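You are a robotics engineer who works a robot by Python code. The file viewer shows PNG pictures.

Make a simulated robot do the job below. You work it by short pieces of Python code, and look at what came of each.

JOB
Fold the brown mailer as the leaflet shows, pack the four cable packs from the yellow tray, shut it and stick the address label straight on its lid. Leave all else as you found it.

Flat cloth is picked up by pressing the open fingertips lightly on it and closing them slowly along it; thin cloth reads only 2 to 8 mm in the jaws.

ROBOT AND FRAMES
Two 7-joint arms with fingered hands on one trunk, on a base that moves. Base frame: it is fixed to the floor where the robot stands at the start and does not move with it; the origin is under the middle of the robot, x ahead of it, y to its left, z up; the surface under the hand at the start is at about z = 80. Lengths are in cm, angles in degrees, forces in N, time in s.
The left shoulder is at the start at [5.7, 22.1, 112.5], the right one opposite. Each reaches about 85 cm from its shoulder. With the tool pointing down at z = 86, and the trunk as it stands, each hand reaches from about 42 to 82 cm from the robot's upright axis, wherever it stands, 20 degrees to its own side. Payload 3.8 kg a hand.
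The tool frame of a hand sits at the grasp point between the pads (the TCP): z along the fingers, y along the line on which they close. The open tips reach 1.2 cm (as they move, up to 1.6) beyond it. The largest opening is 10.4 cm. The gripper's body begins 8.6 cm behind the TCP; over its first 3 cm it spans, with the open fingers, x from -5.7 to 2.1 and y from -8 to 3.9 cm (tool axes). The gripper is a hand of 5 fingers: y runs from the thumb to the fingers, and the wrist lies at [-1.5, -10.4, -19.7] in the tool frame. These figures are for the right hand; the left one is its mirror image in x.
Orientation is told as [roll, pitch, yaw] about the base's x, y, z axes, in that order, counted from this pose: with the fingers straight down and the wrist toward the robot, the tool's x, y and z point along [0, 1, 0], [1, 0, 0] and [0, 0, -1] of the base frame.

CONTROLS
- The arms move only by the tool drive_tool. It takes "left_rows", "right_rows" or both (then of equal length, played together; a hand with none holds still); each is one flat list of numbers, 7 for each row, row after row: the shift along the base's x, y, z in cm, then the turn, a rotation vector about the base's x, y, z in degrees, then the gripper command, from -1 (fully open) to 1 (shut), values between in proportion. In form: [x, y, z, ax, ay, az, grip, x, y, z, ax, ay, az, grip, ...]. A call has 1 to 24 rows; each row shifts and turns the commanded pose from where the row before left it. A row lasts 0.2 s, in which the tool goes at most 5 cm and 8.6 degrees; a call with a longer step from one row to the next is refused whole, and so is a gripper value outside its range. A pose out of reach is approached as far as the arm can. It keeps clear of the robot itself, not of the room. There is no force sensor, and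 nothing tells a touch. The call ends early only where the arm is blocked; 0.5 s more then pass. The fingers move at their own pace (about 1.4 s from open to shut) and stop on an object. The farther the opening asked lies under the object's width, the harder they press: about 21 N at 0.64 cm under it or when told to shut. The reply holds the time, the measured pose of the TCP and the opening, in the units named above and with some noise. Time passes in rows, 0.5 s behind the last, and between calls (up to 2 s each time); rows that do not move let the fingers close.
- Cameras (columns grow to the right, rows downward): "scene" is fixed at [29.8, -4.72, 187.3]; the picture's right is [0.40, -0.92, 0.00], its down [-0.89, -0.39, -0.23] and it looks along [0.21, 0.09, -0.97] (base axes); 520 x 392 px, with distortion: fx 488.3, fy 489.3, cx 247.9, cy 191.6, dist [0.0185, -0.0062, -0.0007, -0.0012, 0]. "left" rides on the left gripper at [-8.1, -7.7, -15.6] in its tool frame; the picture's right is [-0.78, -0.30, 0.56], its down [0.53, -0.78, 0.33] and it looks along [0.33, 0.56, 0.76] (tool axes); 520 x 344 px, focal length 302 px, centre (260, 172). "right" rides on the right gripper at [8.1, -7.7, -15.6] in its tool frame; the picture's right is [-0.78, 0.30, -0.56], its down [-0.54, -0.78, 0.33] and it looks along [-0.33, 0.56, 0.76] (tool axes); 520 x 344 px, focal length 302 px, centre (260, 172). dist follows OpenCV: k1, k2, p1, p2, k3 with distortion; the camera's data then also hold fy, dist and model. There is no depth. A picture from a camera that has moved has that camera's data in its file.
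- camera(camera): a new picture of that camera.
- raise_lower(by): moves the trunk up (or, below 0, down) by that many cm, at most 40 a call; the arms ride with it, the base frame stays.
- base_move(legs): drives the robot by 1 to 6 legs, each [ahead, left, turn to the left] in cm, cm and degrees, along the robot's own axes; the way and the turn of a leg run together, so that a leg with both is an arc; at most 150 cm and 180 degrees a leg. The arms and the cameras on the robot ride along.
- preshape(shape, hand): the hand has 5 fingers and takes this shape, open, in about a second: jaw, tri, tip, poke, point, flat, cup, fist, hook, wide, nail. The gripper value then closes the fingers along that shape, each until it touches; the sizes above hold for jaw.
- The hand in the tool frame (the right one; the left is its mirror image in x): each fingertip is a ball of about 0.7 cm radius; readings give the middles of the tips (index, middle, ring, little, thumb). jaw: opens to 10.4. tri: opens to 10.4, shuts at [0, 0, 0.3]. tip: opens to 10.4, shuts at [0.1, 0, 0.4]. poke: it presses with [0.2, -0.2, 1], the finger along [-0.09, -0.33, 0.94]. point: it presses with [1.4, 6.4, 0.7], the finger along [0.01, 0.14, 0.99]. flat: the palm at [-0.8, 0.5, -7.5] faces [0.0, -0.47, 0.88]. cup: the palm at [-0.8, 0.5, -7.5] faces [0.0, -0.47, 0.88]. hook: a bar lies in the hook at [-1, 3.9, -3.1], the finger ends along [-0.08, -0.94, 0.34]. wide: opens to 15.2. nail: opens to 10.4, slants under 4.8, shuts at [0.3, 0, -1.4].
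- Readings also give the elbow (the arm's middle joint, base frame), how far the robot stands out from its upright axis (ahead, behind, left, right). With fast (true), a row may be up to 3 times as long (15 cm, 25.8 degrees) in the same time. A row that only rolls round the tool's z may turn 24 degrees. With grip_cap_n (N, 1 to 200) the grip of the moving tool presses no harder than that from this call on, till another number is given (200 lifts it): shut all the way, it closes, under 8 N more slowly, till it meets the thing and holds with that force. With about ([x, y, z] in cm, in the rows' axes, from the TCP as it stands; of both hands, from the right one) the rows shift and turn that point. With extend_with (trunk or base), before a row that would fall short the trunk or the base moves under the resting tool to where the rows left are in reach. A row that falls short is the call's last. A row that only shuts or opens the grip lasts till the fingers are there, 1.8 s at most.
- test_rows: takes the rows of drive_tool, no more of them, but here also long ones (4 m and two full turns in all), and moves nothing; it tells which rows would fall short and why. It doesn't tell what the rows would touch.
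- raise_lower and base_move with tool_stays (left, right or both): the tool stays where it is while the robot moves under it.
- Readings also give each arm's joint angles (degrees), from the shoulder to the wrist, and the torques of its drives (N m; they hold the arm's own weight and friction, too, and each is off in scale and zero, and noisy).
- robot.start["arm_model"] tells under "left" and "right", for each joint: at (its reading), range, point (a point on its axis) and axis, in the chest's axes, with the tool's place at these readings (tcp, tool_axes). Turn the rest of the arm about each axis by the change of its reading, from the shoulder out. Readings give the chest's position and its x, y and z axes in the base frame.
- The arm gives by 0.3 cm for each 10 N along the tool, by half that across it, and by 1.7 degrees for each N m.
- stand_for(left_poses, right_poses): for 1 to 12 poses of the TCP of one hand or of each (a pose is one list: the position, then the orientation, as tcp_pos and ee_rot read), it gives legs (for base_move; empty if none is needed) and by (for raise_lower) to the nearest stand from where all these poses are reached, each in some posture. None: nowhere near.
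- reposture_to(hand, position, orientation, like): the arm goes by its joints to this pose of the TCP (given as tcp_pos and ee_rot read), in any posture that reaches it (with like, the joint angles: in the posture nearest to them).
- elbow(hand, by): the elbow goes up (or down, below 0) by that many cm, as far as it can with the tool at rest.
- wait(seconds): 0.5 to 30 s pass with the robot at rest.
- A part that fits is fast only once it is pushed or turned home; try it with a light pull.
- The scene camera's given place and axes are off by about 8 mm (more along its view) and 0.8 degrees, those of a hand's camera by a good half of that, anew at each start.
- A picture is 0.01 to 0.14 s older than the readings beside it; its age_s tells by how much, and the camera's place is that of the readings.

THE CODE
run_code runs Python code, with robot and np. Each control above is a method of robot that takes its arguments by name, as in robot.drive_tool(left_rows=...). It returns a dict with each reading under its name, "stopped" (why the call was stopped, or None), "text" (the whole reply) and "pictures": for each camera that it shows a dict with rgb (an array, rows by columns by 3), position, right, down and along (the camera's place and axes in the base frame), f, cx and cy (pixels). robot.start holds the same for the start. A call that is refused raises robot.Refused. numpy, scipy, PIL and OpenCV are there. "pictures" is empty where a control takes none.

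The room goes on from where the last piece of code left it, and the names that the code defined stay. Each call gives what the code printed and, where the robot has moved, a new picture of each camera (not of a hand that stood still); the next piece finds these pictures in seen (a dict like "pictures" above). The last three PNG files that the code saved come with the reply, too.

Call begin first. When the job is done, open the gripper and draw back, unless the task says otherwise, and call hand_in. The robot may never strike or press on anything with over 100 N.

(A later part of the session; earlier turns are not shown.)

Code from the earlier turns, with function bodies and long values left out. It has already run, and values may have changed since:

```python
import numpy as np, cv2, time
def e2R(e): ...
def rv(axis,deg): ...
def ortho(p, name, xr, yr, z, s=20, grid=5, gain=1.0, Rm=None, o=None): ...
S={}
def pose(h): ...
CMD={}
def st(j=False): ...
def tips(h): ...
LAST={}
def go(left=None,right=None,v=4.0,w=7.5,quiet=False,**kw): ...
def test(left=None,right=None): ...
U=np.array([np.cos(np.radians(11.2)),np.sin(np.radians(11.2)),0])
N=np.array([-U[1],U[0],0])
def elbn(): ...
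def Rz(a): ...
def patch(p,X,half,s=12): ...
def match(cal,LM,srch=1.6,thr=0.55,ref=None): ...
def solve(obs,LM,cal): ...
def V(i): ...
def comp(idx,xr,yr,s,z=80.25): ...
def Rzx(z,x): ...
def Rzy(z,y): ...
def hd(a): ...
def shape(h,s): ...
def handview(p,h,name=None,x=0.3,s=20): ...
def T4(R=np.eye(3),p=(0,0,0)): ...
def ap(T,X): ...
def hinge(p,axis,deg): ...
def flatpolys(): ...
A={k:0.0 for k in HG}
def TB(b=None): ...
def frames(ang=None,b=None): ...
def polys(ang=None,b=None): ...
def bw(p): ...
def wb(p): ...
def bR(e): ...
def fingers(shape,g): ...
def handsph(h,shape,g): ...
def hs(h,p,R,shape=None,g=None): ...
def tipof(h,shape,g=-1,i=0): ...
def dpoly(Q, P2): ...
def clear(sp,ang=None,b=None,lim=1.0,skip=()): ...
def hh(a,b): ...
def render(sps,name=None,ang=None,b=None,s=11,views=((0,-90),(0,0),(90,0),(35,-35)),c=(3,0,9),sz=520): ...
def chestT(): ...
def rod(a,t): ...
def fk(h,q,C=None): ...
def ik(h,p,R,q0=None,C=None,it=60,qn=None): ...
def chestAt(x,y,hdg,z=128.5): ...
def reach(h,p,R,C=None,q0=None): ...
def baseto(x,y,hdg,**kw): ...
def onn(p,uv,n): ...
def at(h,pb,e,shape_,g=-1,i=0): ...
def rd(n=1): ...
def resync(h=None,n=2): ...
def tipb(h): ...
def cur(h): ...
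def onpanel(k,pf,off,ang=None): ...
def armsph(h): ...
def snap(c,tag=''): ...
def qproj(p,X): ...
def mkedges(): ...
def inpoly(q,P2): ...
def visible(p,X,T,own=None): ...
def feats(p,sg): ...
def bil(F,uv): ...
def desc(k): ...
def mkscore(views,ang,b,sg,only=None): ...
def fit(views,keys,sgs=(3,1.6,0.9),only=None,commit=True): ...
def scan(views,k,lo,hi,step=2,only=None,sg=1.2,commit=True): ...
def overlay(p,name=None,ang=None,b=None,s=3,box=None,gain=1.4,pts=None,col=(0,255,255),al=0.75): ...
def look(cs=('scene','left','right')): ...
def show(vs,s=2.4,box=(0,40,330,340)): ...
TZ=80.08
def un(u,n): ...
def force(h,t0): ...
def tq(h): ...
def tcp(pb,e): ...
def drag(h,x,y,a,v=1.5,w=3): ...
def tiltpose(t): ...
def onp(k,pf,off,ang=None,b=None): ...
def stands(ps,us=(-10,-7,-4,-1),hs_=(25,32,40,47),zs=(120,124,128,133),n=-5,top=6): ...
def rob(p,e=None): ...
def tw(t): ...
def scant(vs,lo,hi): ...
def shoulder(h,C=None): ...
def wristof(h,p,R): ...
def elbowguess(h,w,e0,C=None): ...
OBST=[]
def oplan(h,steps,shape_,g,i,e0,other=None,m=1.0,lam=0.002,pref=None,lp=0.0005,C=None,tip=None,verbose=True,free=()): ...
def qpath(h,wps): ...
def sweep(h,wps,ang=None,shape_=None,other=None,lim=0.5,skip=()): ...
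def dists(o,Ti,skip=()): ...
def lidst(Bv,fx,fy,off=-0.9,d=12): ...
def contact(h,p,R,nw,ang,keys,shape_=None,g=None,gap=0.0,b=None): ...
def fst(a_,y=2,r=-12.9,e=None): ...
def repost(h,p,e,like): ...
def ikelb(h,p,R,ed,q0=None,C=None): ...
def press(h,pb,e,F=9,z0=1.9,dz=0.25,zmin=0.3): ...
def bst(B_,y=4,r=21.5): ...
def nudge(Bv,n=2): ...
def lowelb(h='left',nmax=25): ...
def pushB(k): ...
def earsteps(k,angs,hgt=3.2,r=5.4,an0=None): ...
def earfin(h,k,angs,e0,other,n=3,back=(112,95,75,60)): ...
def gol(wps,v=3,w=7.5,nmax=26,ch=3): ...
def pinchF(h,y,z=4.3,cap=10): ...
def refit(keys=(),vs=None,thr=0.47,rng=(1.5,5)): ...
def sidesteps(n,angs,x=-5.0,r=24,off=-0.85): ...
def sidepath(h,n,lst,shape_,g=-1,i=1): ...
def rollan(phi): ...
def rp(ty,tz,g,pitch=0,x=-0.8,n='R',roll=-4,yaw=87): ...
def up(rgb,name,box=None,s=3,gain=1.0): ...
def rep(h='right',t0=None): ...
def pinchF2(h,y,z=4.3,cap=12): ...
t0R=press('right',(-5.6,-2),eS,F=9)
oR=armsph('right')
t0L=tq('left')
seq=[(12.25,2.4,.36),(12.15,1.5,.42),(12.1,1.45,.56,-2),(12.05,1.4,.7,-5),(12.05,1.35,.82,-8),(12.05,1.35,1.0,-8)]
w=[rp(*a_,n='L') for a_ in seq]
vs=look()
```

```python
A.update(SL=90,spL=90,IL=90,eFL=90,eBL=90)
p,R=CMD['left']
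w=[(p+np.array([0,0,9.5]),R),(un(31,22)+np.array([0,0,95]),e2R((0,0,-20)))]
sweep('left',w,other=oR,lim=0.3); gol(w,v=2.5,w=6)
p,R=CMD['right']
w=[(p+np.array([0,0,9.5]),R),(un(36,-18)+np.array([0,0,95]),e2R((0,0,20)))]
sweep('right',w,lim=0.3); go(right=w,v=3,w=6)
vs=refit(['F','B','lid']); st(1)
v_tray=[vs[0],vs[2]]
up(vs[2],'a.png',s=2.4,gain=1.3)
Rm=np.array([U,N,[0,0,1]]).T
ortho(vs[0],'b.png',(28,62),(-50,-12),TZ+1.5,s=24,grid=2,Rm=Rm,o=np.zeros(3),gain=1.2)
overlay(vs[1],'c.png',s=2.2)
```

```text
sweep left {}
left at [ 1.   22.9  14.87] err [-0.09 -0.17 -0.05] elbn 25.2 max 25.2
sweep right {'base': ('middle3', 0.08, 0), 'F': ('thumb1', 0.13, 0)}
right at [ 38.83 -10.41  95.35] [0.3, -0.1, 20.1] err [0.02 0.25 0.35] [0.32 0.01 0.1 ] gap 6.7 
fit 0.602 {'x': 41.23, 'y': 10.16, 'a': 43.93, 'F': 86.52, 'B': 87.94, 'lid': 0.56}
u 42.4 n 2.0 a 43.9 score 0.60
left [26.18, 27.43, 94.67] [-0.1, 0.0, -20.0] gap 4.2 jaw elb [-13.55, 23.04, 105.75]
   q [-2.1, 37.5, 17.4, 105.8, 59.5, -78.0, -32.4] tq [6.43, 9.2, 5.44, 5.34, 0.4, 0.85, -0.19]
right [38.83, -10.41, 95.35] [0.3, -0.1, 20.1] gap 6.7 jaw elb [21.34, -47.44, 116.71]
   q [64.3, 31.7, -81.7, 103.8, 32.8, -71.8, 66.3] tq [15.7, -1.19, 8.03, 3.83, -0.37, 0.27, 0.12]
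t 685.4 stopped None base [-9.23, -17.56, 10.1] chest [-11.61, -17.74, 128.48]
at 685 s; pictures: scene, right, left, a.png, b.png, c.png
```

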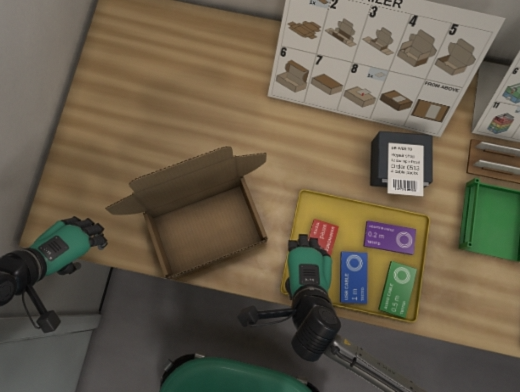

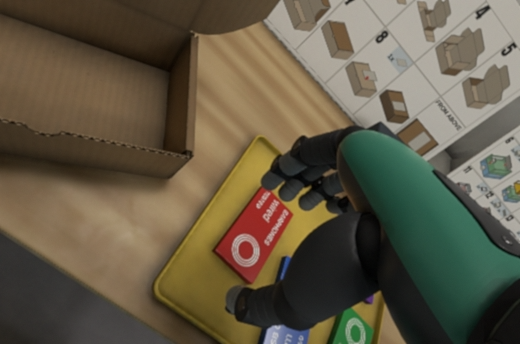

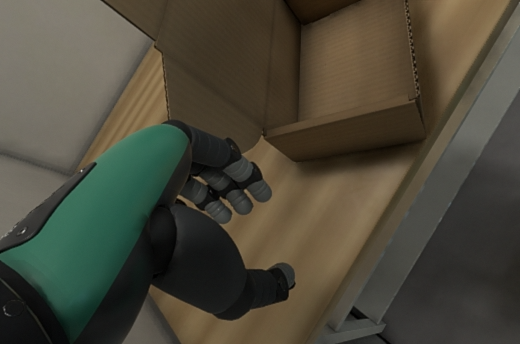

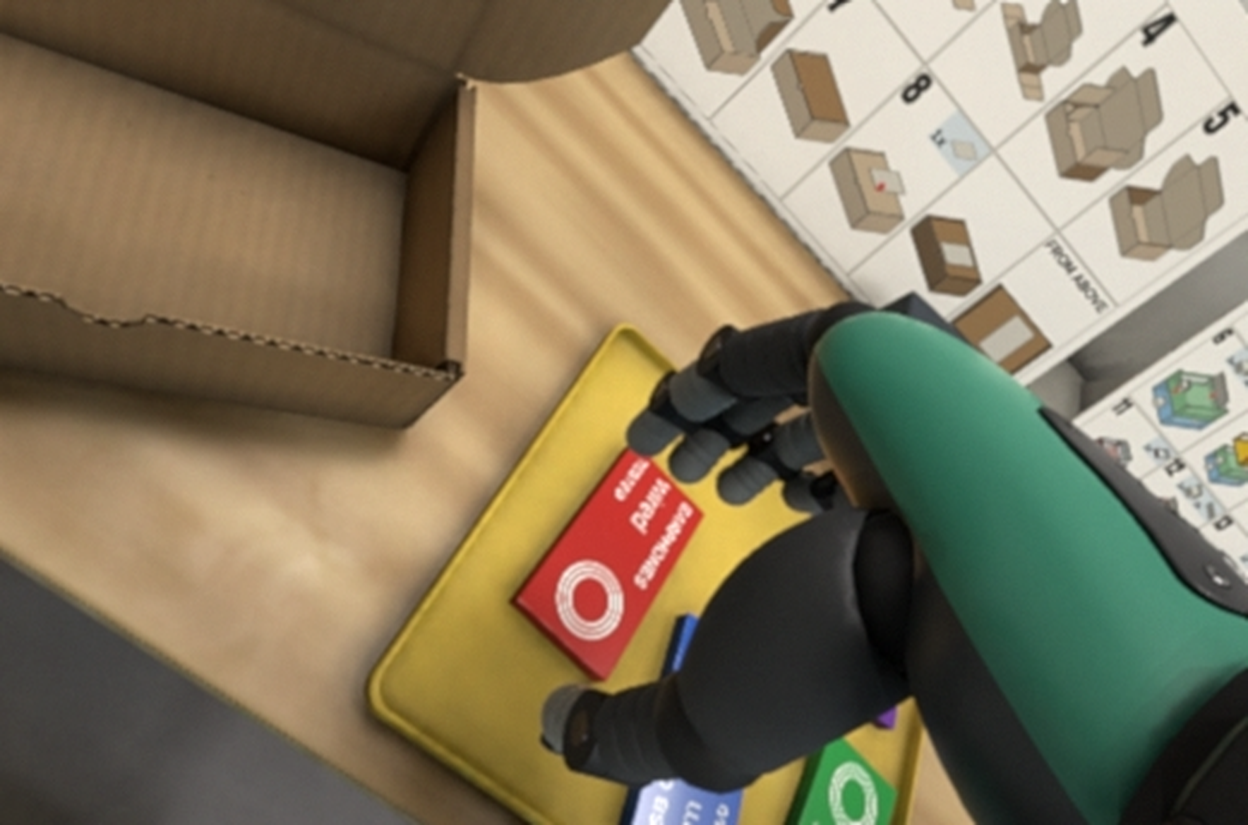

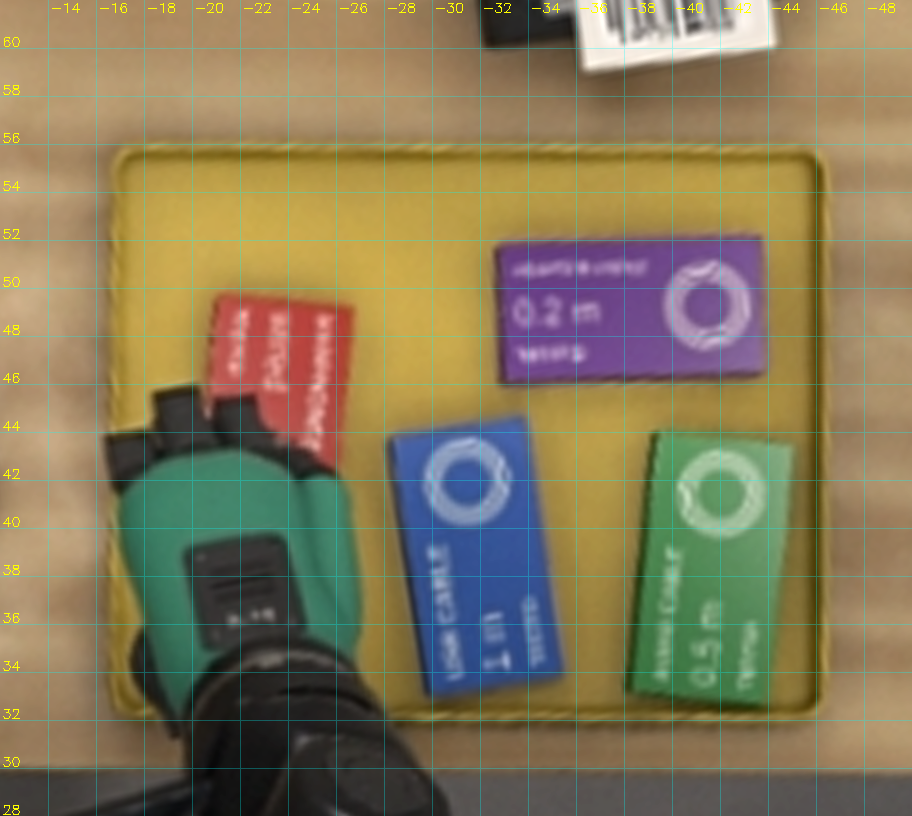

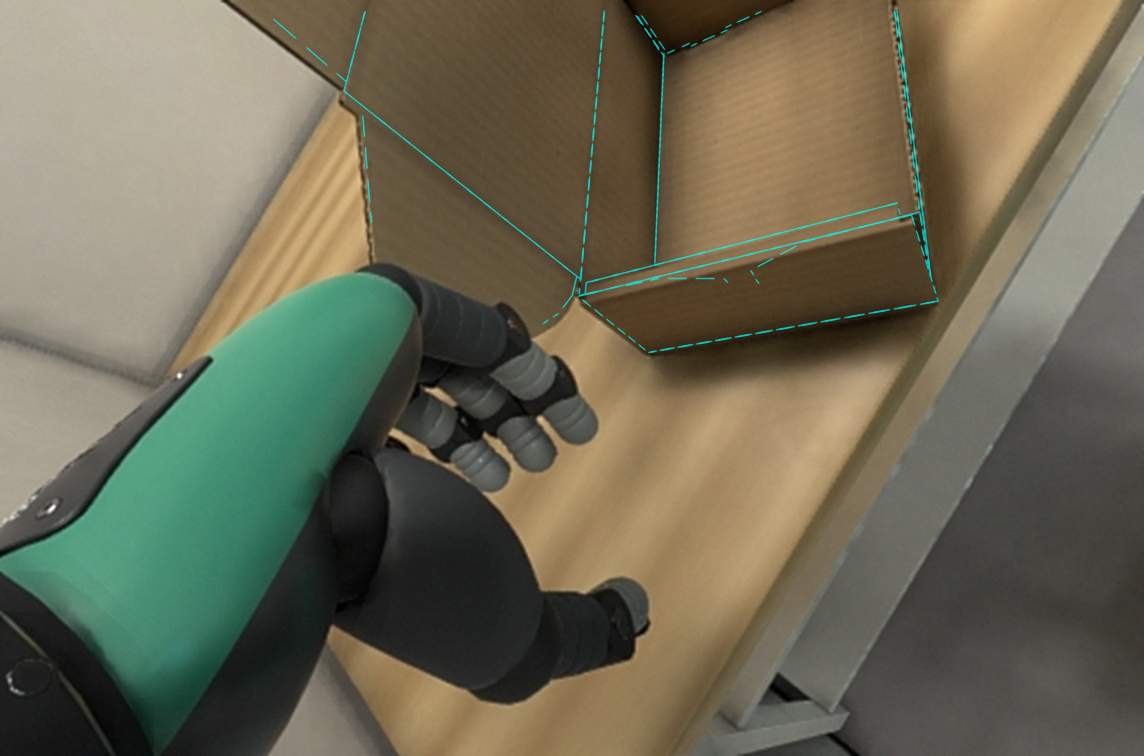

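```python
w=[(un(36,-44)+np.array([0,0,95]),e2R((0,0,11)))]
test(right=w); go(right=w,v=4)
v1=[snap('scene'),snap('right')]
up(v1[1],'a.png',s=2.6,gain=1.2)
ortho(v1[0],'b.png',(28,62),(-50,-12),TZ+1.5,s=24,grid=2,Rm=Rm,o=np.zeros(3),gain=1.2)
ortho(v1[1],'c.png',(28,62),(-50,-12),TZ+1.5,s=24,grid=2,Rm=Rm,o=np.zeros(3),gain=1.2)
```

```text
every row is in reach
right fingertips at the last pose, as now bent (base frame): [[47.8, -34.6, 94.8], [48.1, -36.3, 94.8], [48.4, -37.9, 95.2], [48.9, -39.3, 96.5], [39.7, -36.8, 94.9]]
right at [ 43.69 -36.03  95.2 ] [0.4, 0.0, 11.2] err [-0.17  0.14  0.2 ] [0.39 0.08 0.2 ] gap 6.7
at 688 s; pictures: scene, right, a.png, b.png, c.png
```

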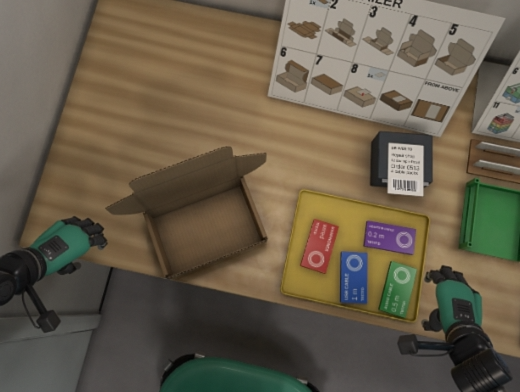

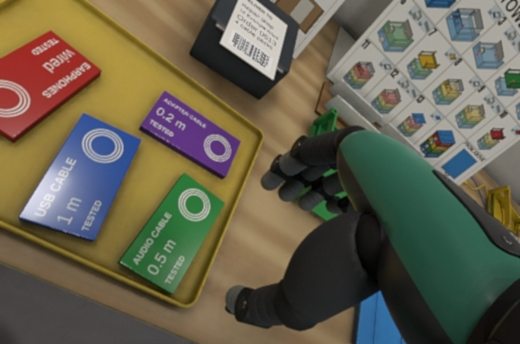

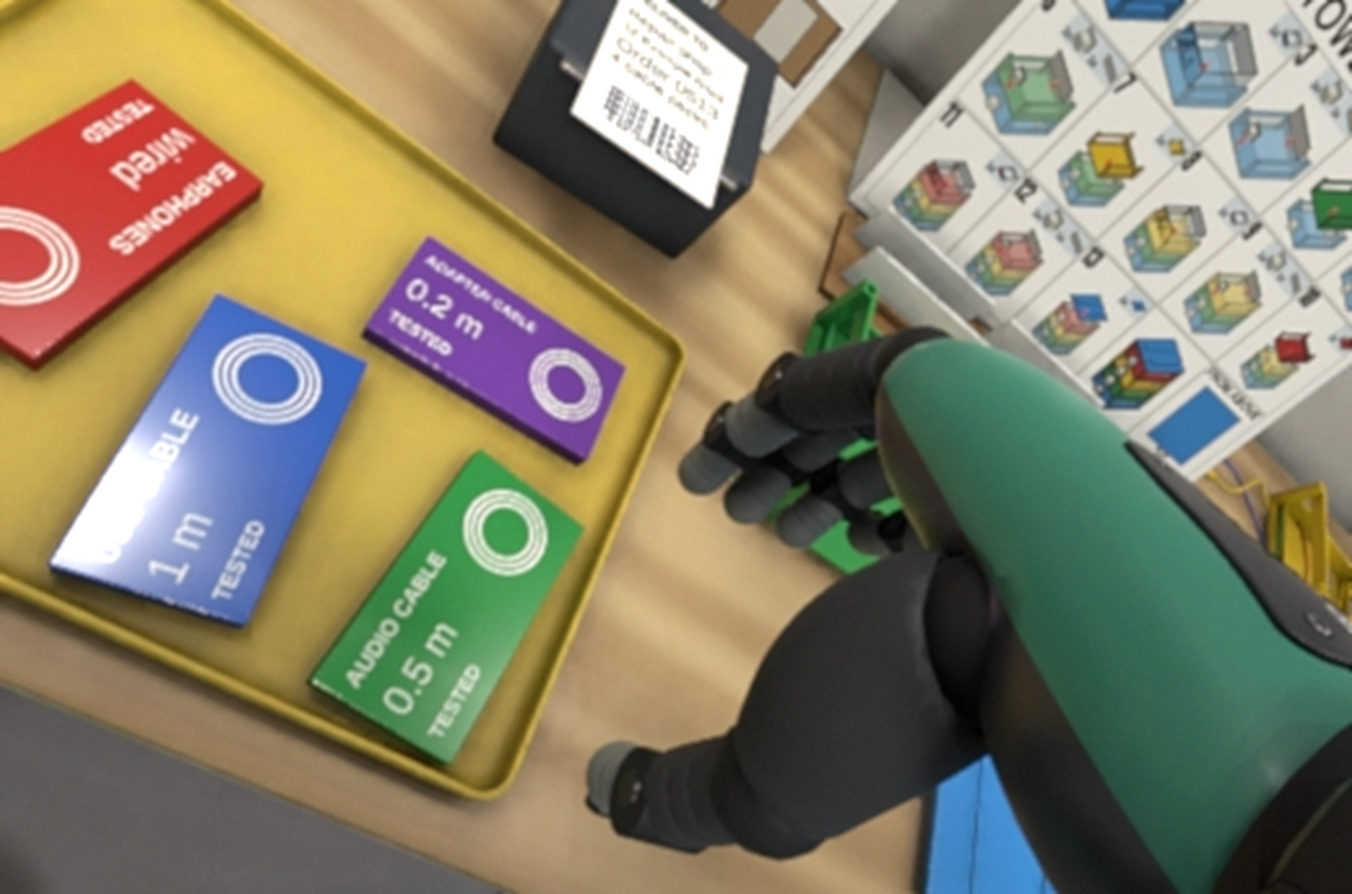

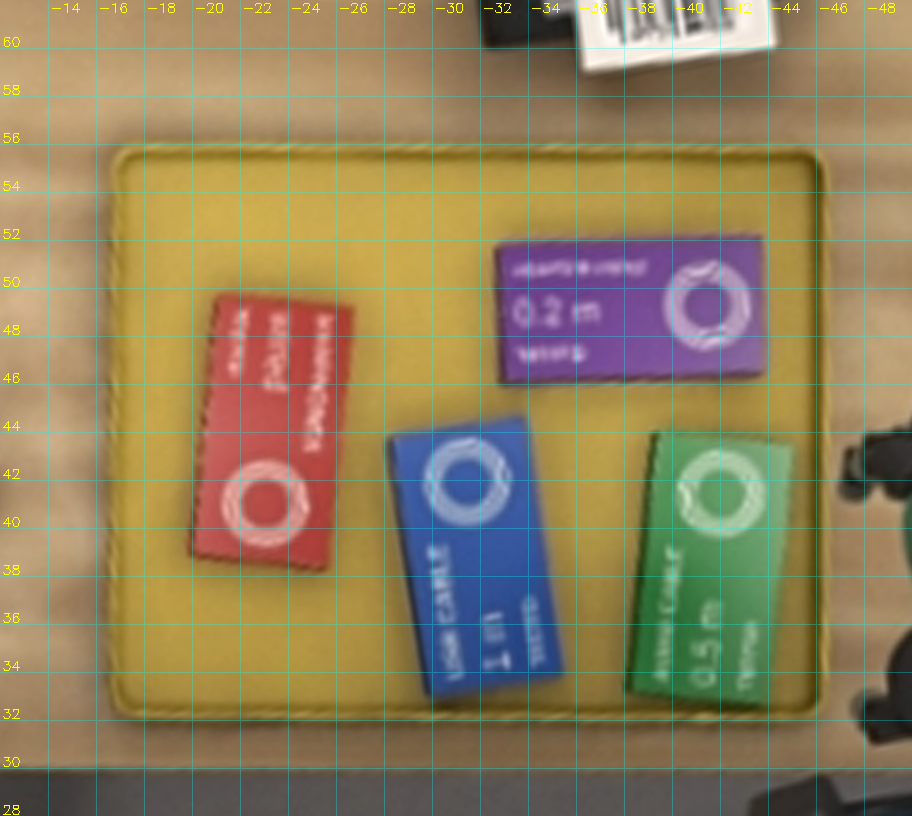

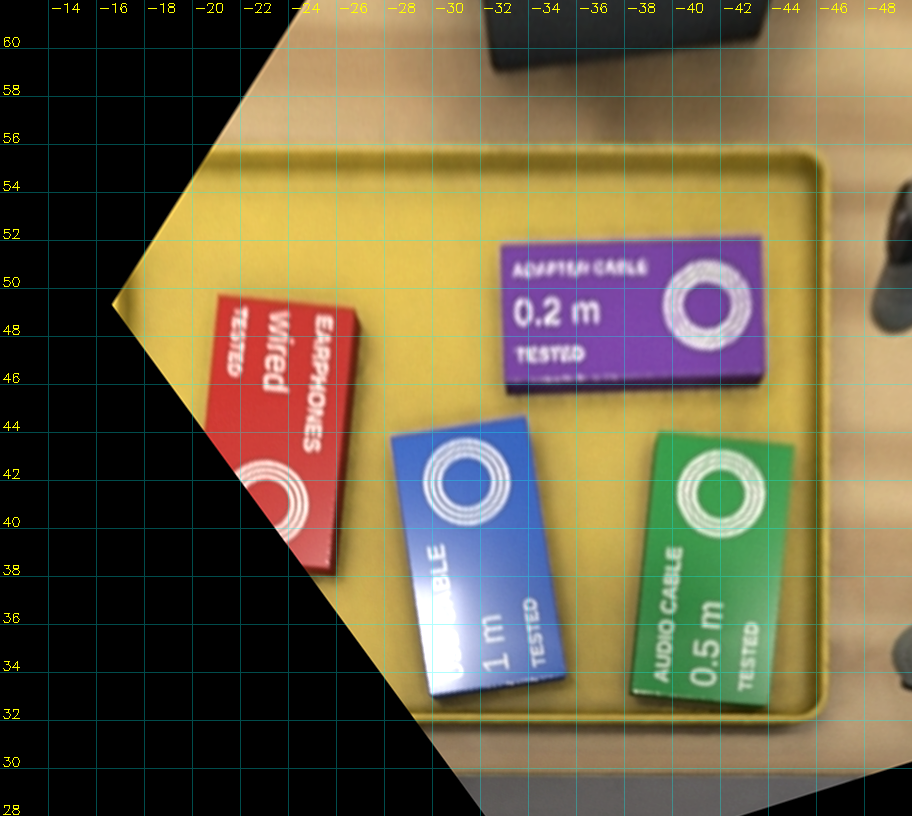

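```python
print([ (k,v) for k,v in S.items() if 'stand' in k or 'out' in k])
PK={'red':(44.0,-23.39,-5.8),'blue':(38.82,-31.93,8.6),'green':(38.3,-41.7,-5.7),'purple':(49.15,-38.4,-88.2)}
HD=np.degrees(np.arctan2(U[1],U[0]))
def pickpose(k,z=1.62,along=0.0,side=0.0):
    u,n,a=PK[k]; R=e2R((0,0,HD+a+90)); c=un(u,n)+np.array([0,0,TZ+z])
    return c+R[:,0]*along+R[:,1]*side,R
ps=[('right',)+pickpose(k,along=0.6) for k in PK]+[('right',)+tcp((0,0.6,1.5),(0,0,0)),('right',)+tcp((0,0.6,13),(0,0,0))]
print(stands(ps,us=(-10,-7,-4),hs_=(5,11,20,28),zs=(120,124,128),n=-15.5,top=8))
rb=un(-5,-15.5); C=chestAt(rb[0],rb[1],11,126)
for h,p,R in ps: print(reach(h,p,R,C))
```

```text
[('stands out', [56.2, 38.4, 49.6, 55.5]), ("right joints allow a turn about the tool's z of", [140.0, -190.0]), ("left joints allow a turn about the tool's z of", [160.0, -250.0]), ('left hand out of reach, approached as far as the arm can', 'row 8 (row 8: joint 4 at its end (1 is at the shoulder); short by 0.5 cm and 0.0 degrees)'), ('right hand out of reach, approached as far as the arm can', 'row 1')]
[(np.float64(12.9), -4, 28, 124), (np.float64(12.8), -7, 28, 120), (np.float64(12.6), -4, 20, 120), (np.float64(11.9), -10, 28, 120), (np.float64(11.4), -7, 28, 124), (np.float64(11.2), -7, 20, 120), (np.float64(10.9), -4, 28, 120), (np.float64(10.8), -4, 20, 124)]
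e 0.0 q [ 63.  36. -86.  76. 103. -46. -60.] elb [ 29. -48. 113.] n -53
e 0.0 q [ 60.  49. -85.  83. 110. -56. -81.] elb [ 26. -54. 114.] n -58
e 0.0 q [ 56.  62. -82.  85. 116. -51. -82.] elb [ 22. -59. 116.] n -62
e 0.0 q [ 55.  50. -81.  90.  32. -46.  59.] elb [ 25. -54. 113.] n -58
e 0.0 q [ 58.  -2. -89.  66.  29. -52.  51.] elb [ 28. -29. 109.] n -34
e 0.0 q [ 67.   2. -84.  81.  37. -65.  50.] elb [ 31. -30. 114.] n -36
at 688 s; pictures: none, as the robot has not moved
```

```python
gol([(un(21,22)+np.array([0,0,97]),e2R((0,0,-20)))])
rb=un(-5,-15.5); baseto(rb[0],rb[1],11); resync(); print(elbn())
p,R=pickpose('red',along=0.6)
w=[(p+np.array([0,0,13]),R,-0.45)]
test(right=w); qpath('right',w)
go(right=w,v=4,w=7.5); st(1)
w=[(p+np.array([0,0,3]),R,-0.45)]; go(right=w,v=3)
vs=look()
def packpts(k,z=1.5):
    u,n,a=PK[k]; Rr=rv([0,0,1],HD+a); return np.array([un(u,n)+Rr@np.array([sx*5.45,sy*2.85,0])+[0,0,TZ+z] for sx in(-1,1) for sy in(-1,1)])
allp=np.vstack([packpts(k) for k in PK])
overlay(vs[2],'a.png',s=2.4,pts=allp); overlay(vs[0],'b.png',s=3,box=(100,100,460,392),pts=allp)
```

```text
left at [-7.25 28.41 16.77] err [-0.03 -0.07 -0.15] elbn 23.7 max 24.2
[] None [-2.25, -15.87, 10.8] elbn 23.3
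23.3
every row is in reach
right fingertips at the last pose, as now bent (base frame): [[46.1, -10.4, 94.4], [47.8, -10.3, 94.4], [49.5, -10.1, 94.8], [50.8, -9.8, 96.1], [47.5, -18.6, 94.5]]
right qmin [ 61.  41. -81.  86.  48. -57. -50.   0. -64.] qmax [ 67.  69. -78. 111. 100. -43.  47.   0. -54.]
right at [ 47.1  -14.41  94.79] [0.0, 0.0, 95.4] err [-0.01  0.04  0.09] [ 0. -0. -0.] gap 7.49 
left [22.85, 27.31, 96.78] [0.0, 0.0, -19.0] gap 4.2 jaw elb [-15.47, 20.72, 105.36]
   q [-22.5, 31.1, 35.5, 125.0, 64.1, -83.0, -33.7] tq [2.01, 7.54, 4.85, 4.71, 0.43, 0.84, -0.21]
right [47.1, -14.41, 94.79] [0.0, 0.0, 95.4] gap 7.49 jaw elb [28.66, -49.75, 118.84]
   q [66.6, 40.6, -77.7, 85.8, 99.0, -57.6, -49.7] tq [16.35, 0.45, 8.36, 3.84, 0.59, 0.53, 0.21]
t 695.7 stopped None base [-2.28, -15.89, 10.8] chest [-4.3, -16.41, 128.35]
right at [ 47.11 -14.13  84.81] [0.2, 0.0, 95.3] err [0.   0.32 0.11] [-0.02  0.2  -0.1 ] gap 7.49
at 697 s; pictures: scene, right, left, a.png, b.png
```

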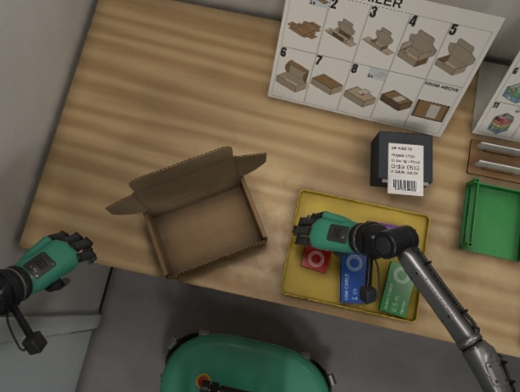

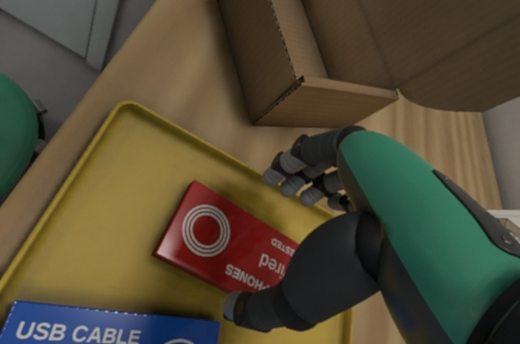

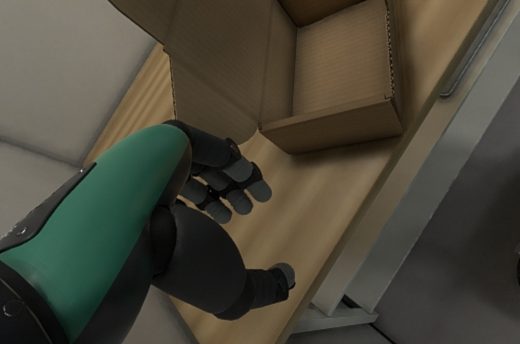

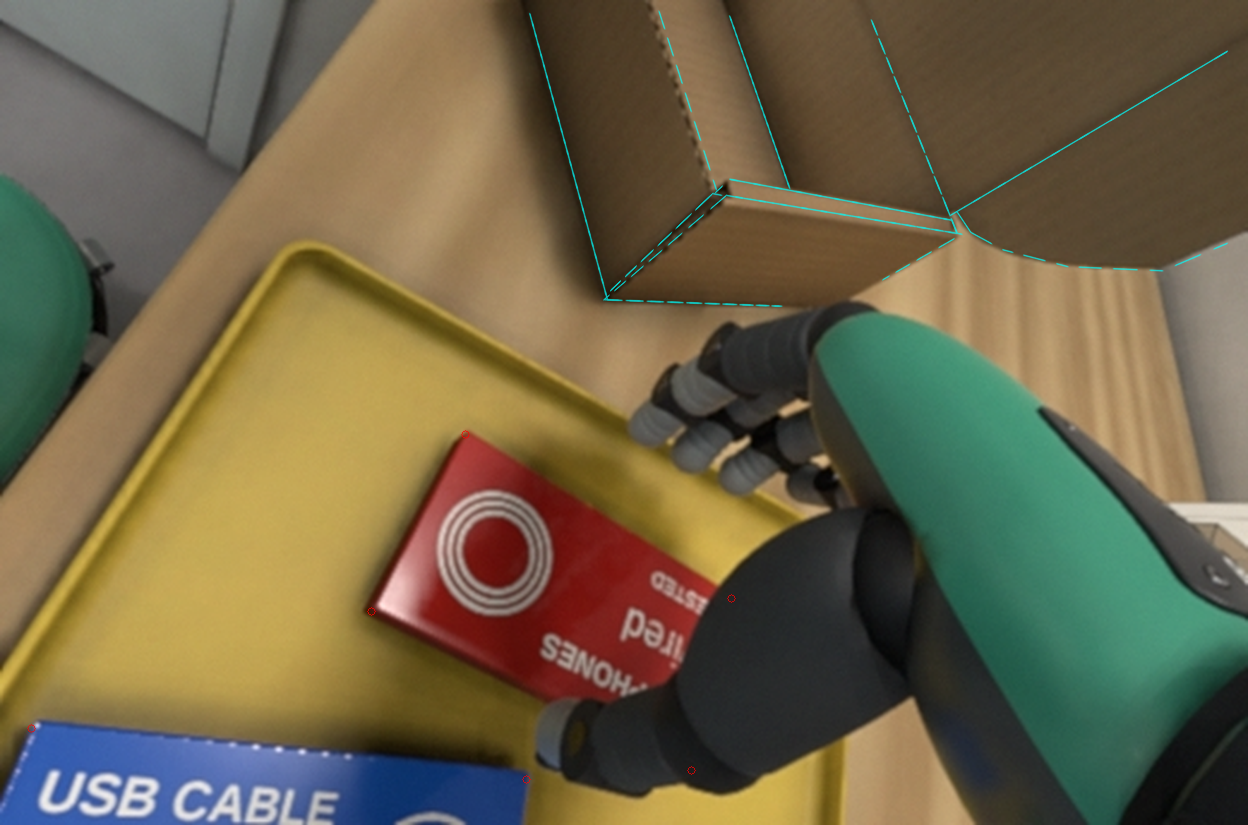

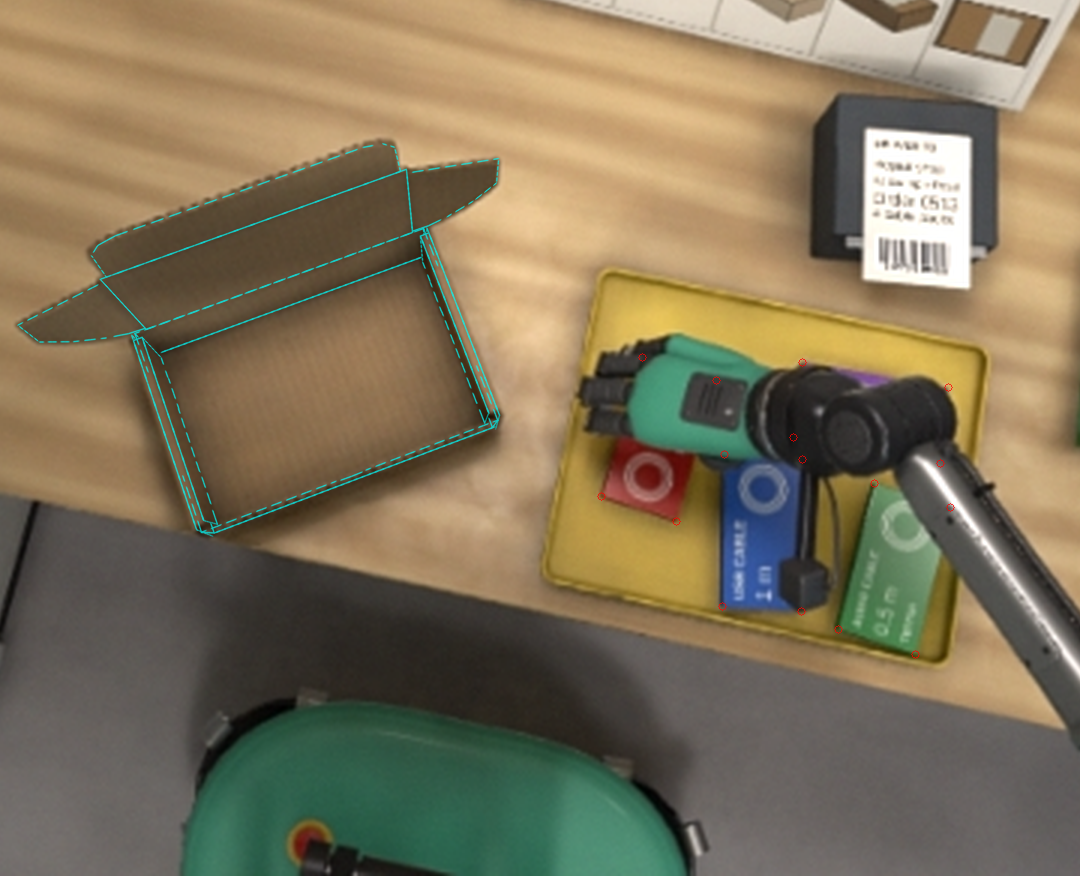

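```python
def tf(p): p=np.atleast_2d(p); return np.c_[p@U,p@N,p[:,2]-TZ]
p,R=pickpose('red',along=-0.3,side=0.35,z=3.2)
go(right=(p,R,-0.45),v=1.5,quiet=True); t0=tq('right'); print(tf(tips('right')))
for z in (2.3,1.9,1.7,1.5,1.3):
    p,R=pickpose('red',along=-0.3,side=0.35,z=z); go(right=(p,R),v=0.8,quiet=True); f=force('right',t0); print(z,f,tf(tips('right'))[:,2])
    if f[2]>3: break
```

```text
[[ 44.28 -18.51   2.94]
 [ 45.99 -18.62   2.89]
 [ 47.64 -18.77   3.24]
 [ 49.01 -18.78   4.68]
 [ 43.94 -27.44   3.02]]
2.3 [-0.42 -0.42 -0.07] [1.97 1.92 2.26 3.71 2.05]
1.9 [-0.51 -0.41  0.47] [1.68 1.63 1.98 3.42 1.76]
1.7 [-0.49 -0.56  0.77] [1.28 1.23 1.57 3.02 1.36]
1.5 [ 0.08 -0.22  0.26] [1.34 1.29 1.63 3.08 1.42]
1.3 [-0.51 -0.76  3.09] [1.08 1.09 1.37 2.82 1.14]
at 701 s; pictures: scene, right
```

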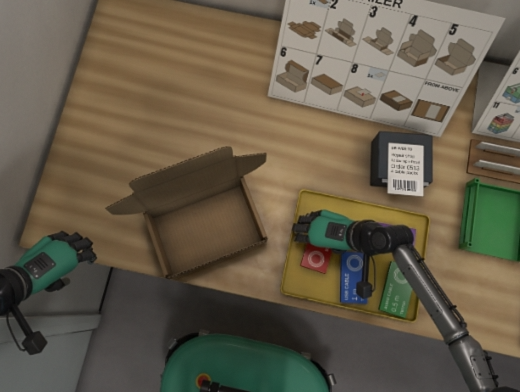

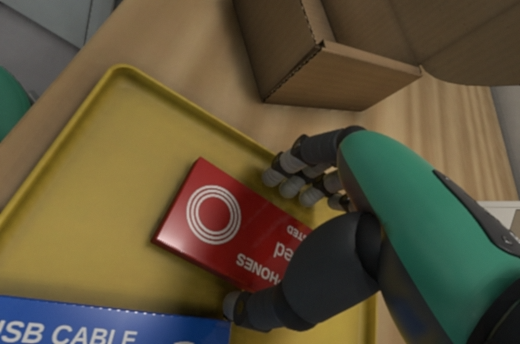

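```python
p,R=pickpose('red',along=-0.3,side=0.0,z=1.4); go(right=(p,R),v=0.8,quiet=True)
go(right=(None,None,0.3),grip_cap_n=10); print(S['right_fingertips'])
go(right=(p+[0,0,3],R),v=1); 
v=snap('right'); up(v,'a.png',s=2.4,gain=1.3); print(S['right_fingertips'])
```

```text
right at [ 48.01 -14.39  81.67] [0.1, -0.1, 95.3] err [ 0.01 -0.02  0.19] [ 0.09  0.11 -0.1 ] gap 5.2 
[[0.62, 3.26, 0.4], [-1.1, 3.32, 0.39], [-2.67, 3.34, 0.0], [-4.24, 2.97, -1.22], [-0.02, -3.59, 0.29]]
right at [ 47.96 -14.46  84.48] [0.1, 0.0, 95.2] err [-0.04 -0.09  0.  ] [-0.01  0.1  -0.2 ] gap 5.2 
[[0.62, 3.26, 0.4], [-1.08, 3.34, 0.42], [-2.67, 3.34, 0.0], [-4.24, 2.97, -1.22], [-0.02, -3.59, 0.29]]
at 704 s; pictures: scene, right, a.png
```

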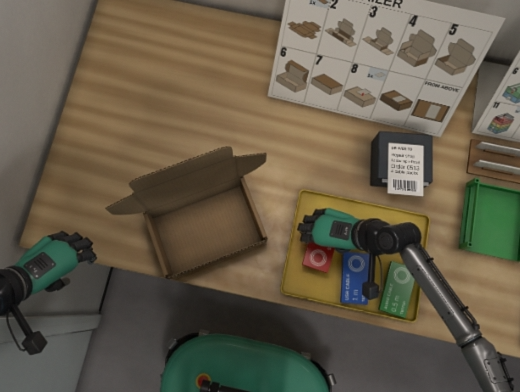

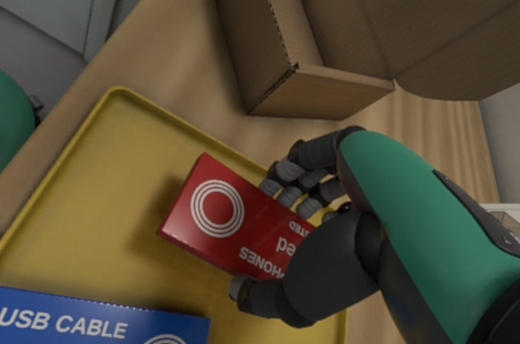

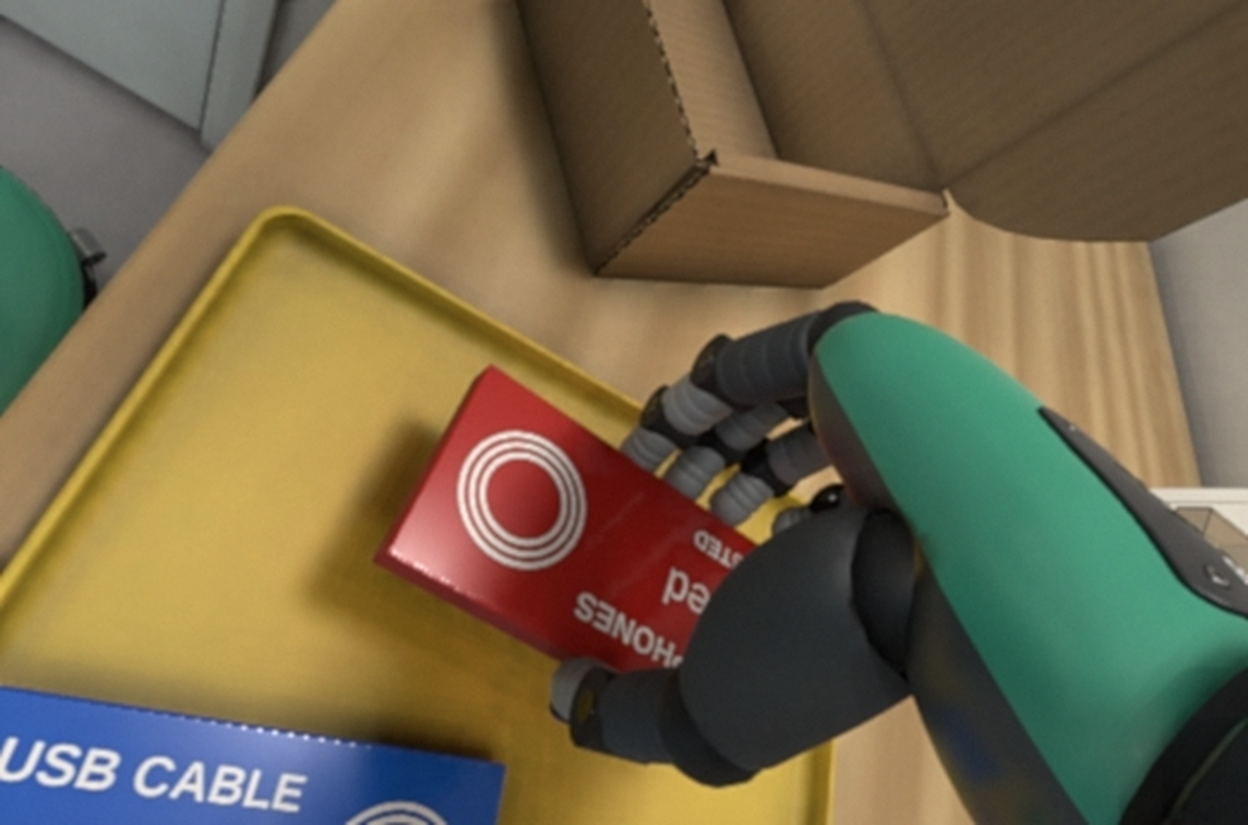

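```python
def carry(along,zc_=11.5,xc=0.1):
    p,R=CMD['right']; top=np.array([p[0],p[1],TZ+zc_])
    w=[(top,R),tcp((-5,-12,zc_+1),(0,0,10)),tcp((xc-0.8,along,zc_),(0,0,0)),tcp((xc,along,7),(0,0,0))]
    r=sweep('right',[x+(0,) for x in w],lim=0.3); return w,r
def setdown(along,z0,xc=0.1):
    go(right=tcp((xc,along,z0+0.9),(0,0,0)),v=1.5,quiet=True); t0=tq('right')
    for dz in (0.4,0.15,-0.05,-0.25):
        go(right=tcp((xc,along,z0+dz),(0,0,0)),v=0.6,quiet=True); f=force('right',t0); print(dz,f,wb(pose('right')[0]))
        if f[2]>1.8: break
    go(right=(None,None,-0.25),quiet=True)
    go(right=[tcp((xc-0.2,along,z0+2),(0,0,0)),tcp((xc-1.5,along,11),(0,0,0))],v=2,quiet=True)
OB0=list(OBST); OBST[:]=OBST[1:]
w,r=carry(-0.3)
go(right=w,v=3,w=6); print(S['right_fingertips'])
setdown(-0.3,1.35)
vs=refit([]); show(vs)
```

```text
sweep right {}
right at [41.35 10.14 87.1 ] [-0.4, 0.0, 43.9] err [-0.16  0.13  0.02] [-0.29 -0.28 -0.03] gap 5.19 
[[0.62, 3.26, 0.4], [-1.08, 3.26, 0.34], [-2.67, 3.34, 0.0], [-4.24, 2.97, -1.22], [-0.02, -3.59, 0.29]]
0.4 [ 0.99  2.12 -2.36] [-0.   -0.2   1.74]
0.15 [ 0.61  1.17 -1.17] [ 0.01 -0.22  1.62]
-0.05 [0.7  0.61 0.26] [ 0.12 -0.27  1.35]
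-0.25 [-0.53 -0.67  4.3 ] [ 0.18 -0.26  1.33]
fit 0.602 {'x': 41.12, 'y': 10.37, 'a': 44.05}
u 42.4 n 2.2 a 44.1 score 0.60
at 715 s; pictures: scene, right, a.png, b.png, c.png
```

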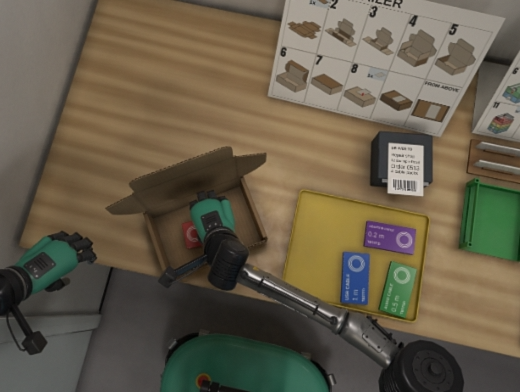

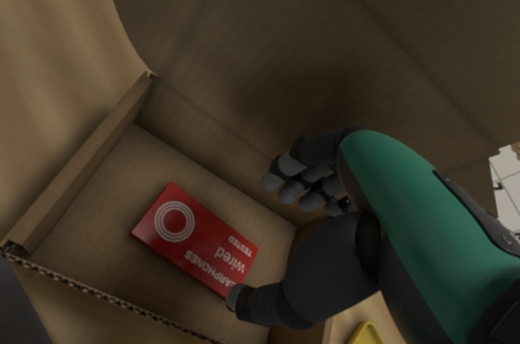

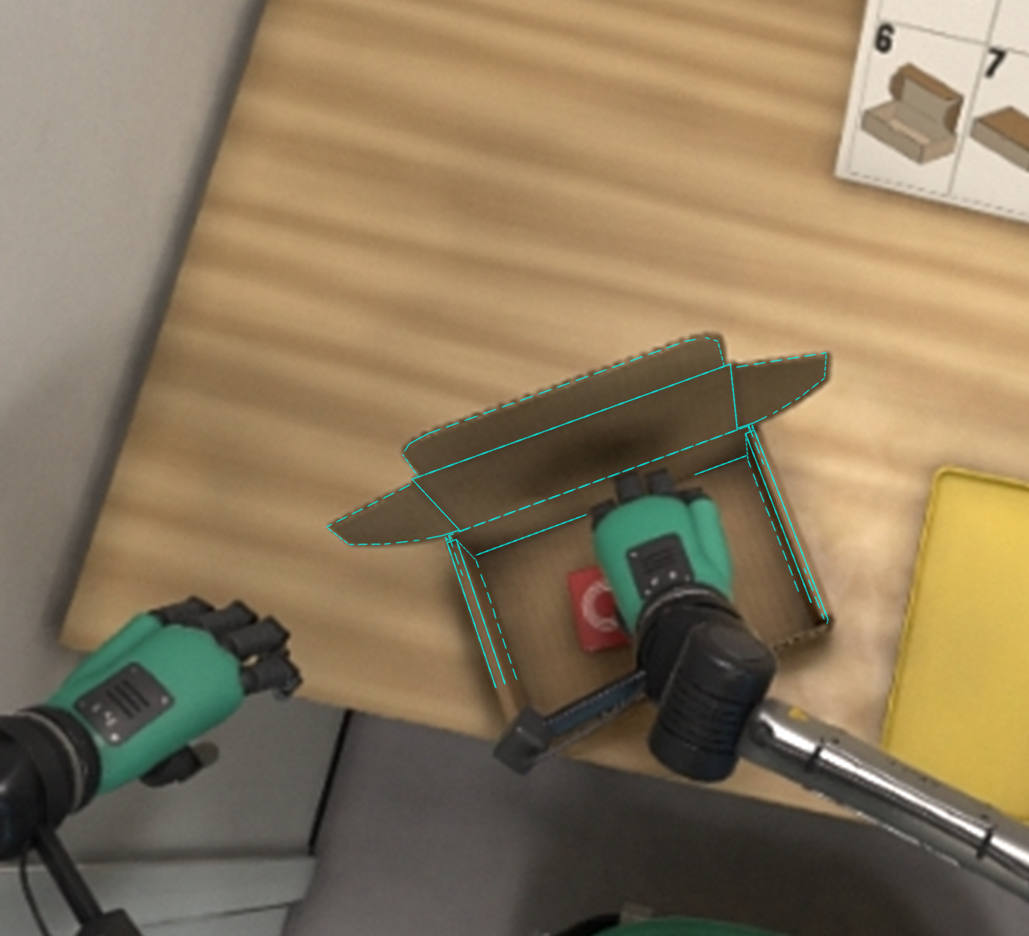

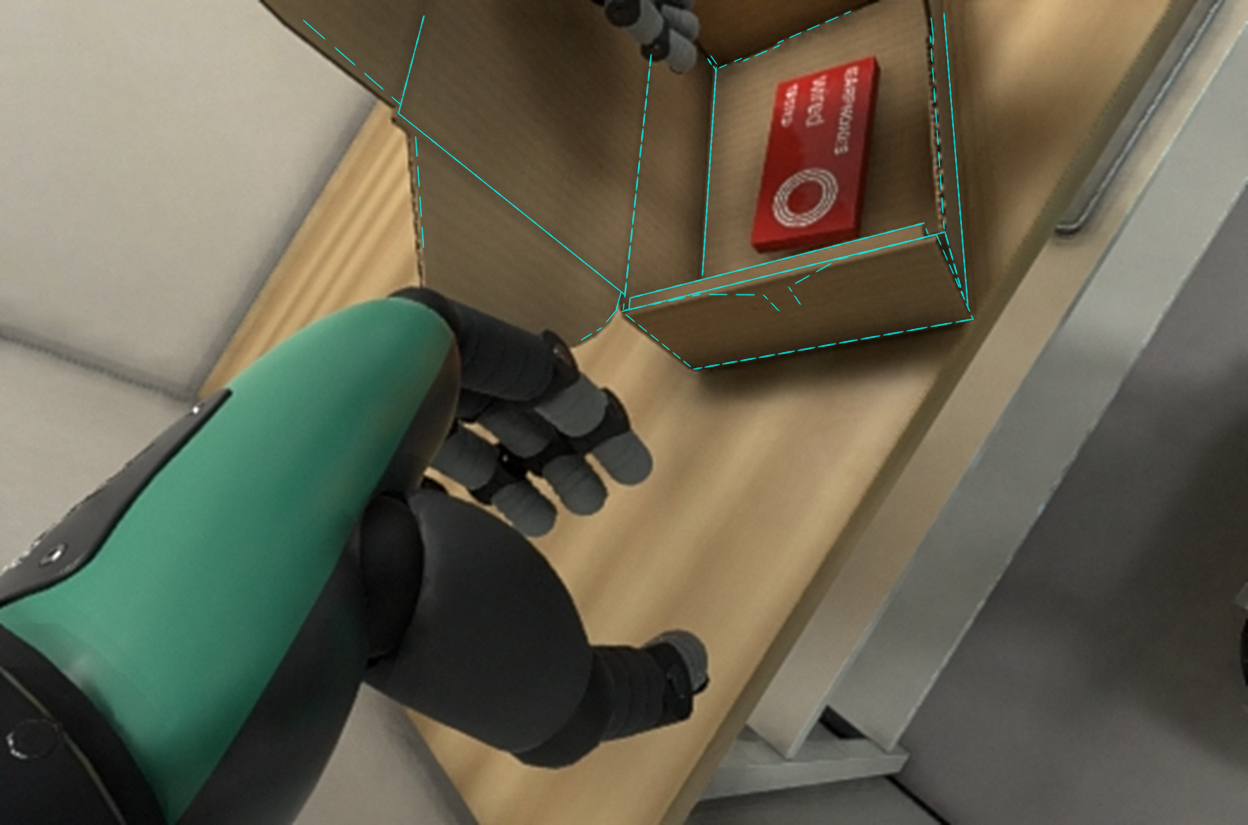

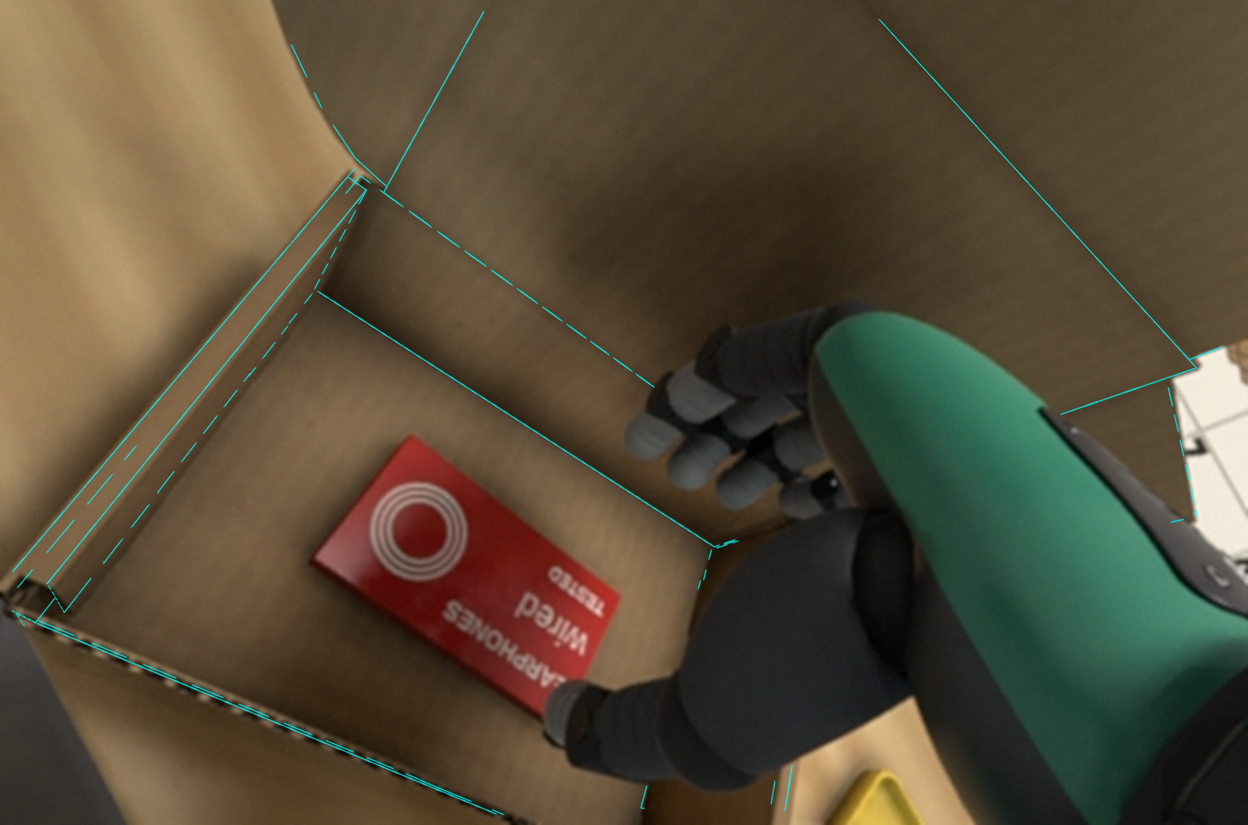

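```python
def pick(k,along=0.0,side=0.0,g=-0.45,side2=0.0):
    p,R=pickpose(k,along=along,side=side,z=1.4)
    w=[tcp((-5,-12,12.5),(0,0,10))+(g,),(p+[0,0,10],R),(p+[0,0,2.2],R)]
    sweep('right',w,lim=0.3); go(right=w,v=4,w=7.5,quiet=True); t0=tq('right')
    for z in (1.0,0.4,0.0):
        go(right=(p+[0,0,z],R),v=1,quiet=True); f=force('right',t0); print(z,f,tf(tips('right'))[[1,4]].ravel())
        if f[2]>4: print('early touch'); return False
    p,R=pickpose(k,along=along,side=side2,z=1.4)
    if side2!=side: go(right=(p,R),v=0.5,quiet=True)
    go(right=(None,None,0.3),grip_cap_n=10,quiet=True)
    go(right=(p+[0,0,3],R),v=1); print(S['right_fingertips']); return True
pick('blue',along=-0.2,side=0.1)
v=snap('right'); up(v,'a.png',s=2.4,gain=1.3)
```

```text
sweep right {}
1.0 [-0.11 -0.14 -0.49] [ 39.32 -27.34   2.04  39.64 -36.43   2.05]
0.4 [ 0.23  0.24 -0.51] [ 39.35 -27.29   1.26  39.67 -36.39   1.27]
0.0 [-0.17 -0.3   3.09] [ 39.36 -27.22   1.14  39.64 -36.28   1.11]
right at [ 44.49 -24.    84.36] [-0.4, 0.0, 109.8] err [ 0.02 -0.29 -0.12] [ 0.14 -0.38 -0.  ] gap 5.16 
[[0.58, 3.24, 0.46], [-1.12, 3.17, 0.43], [-2.83, 3.23, 0.03], [-4.26, 2.88, -1.2], [0.02, -3.58, 0.31]]
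at 723 s; pictures: scene, right, a.png
```

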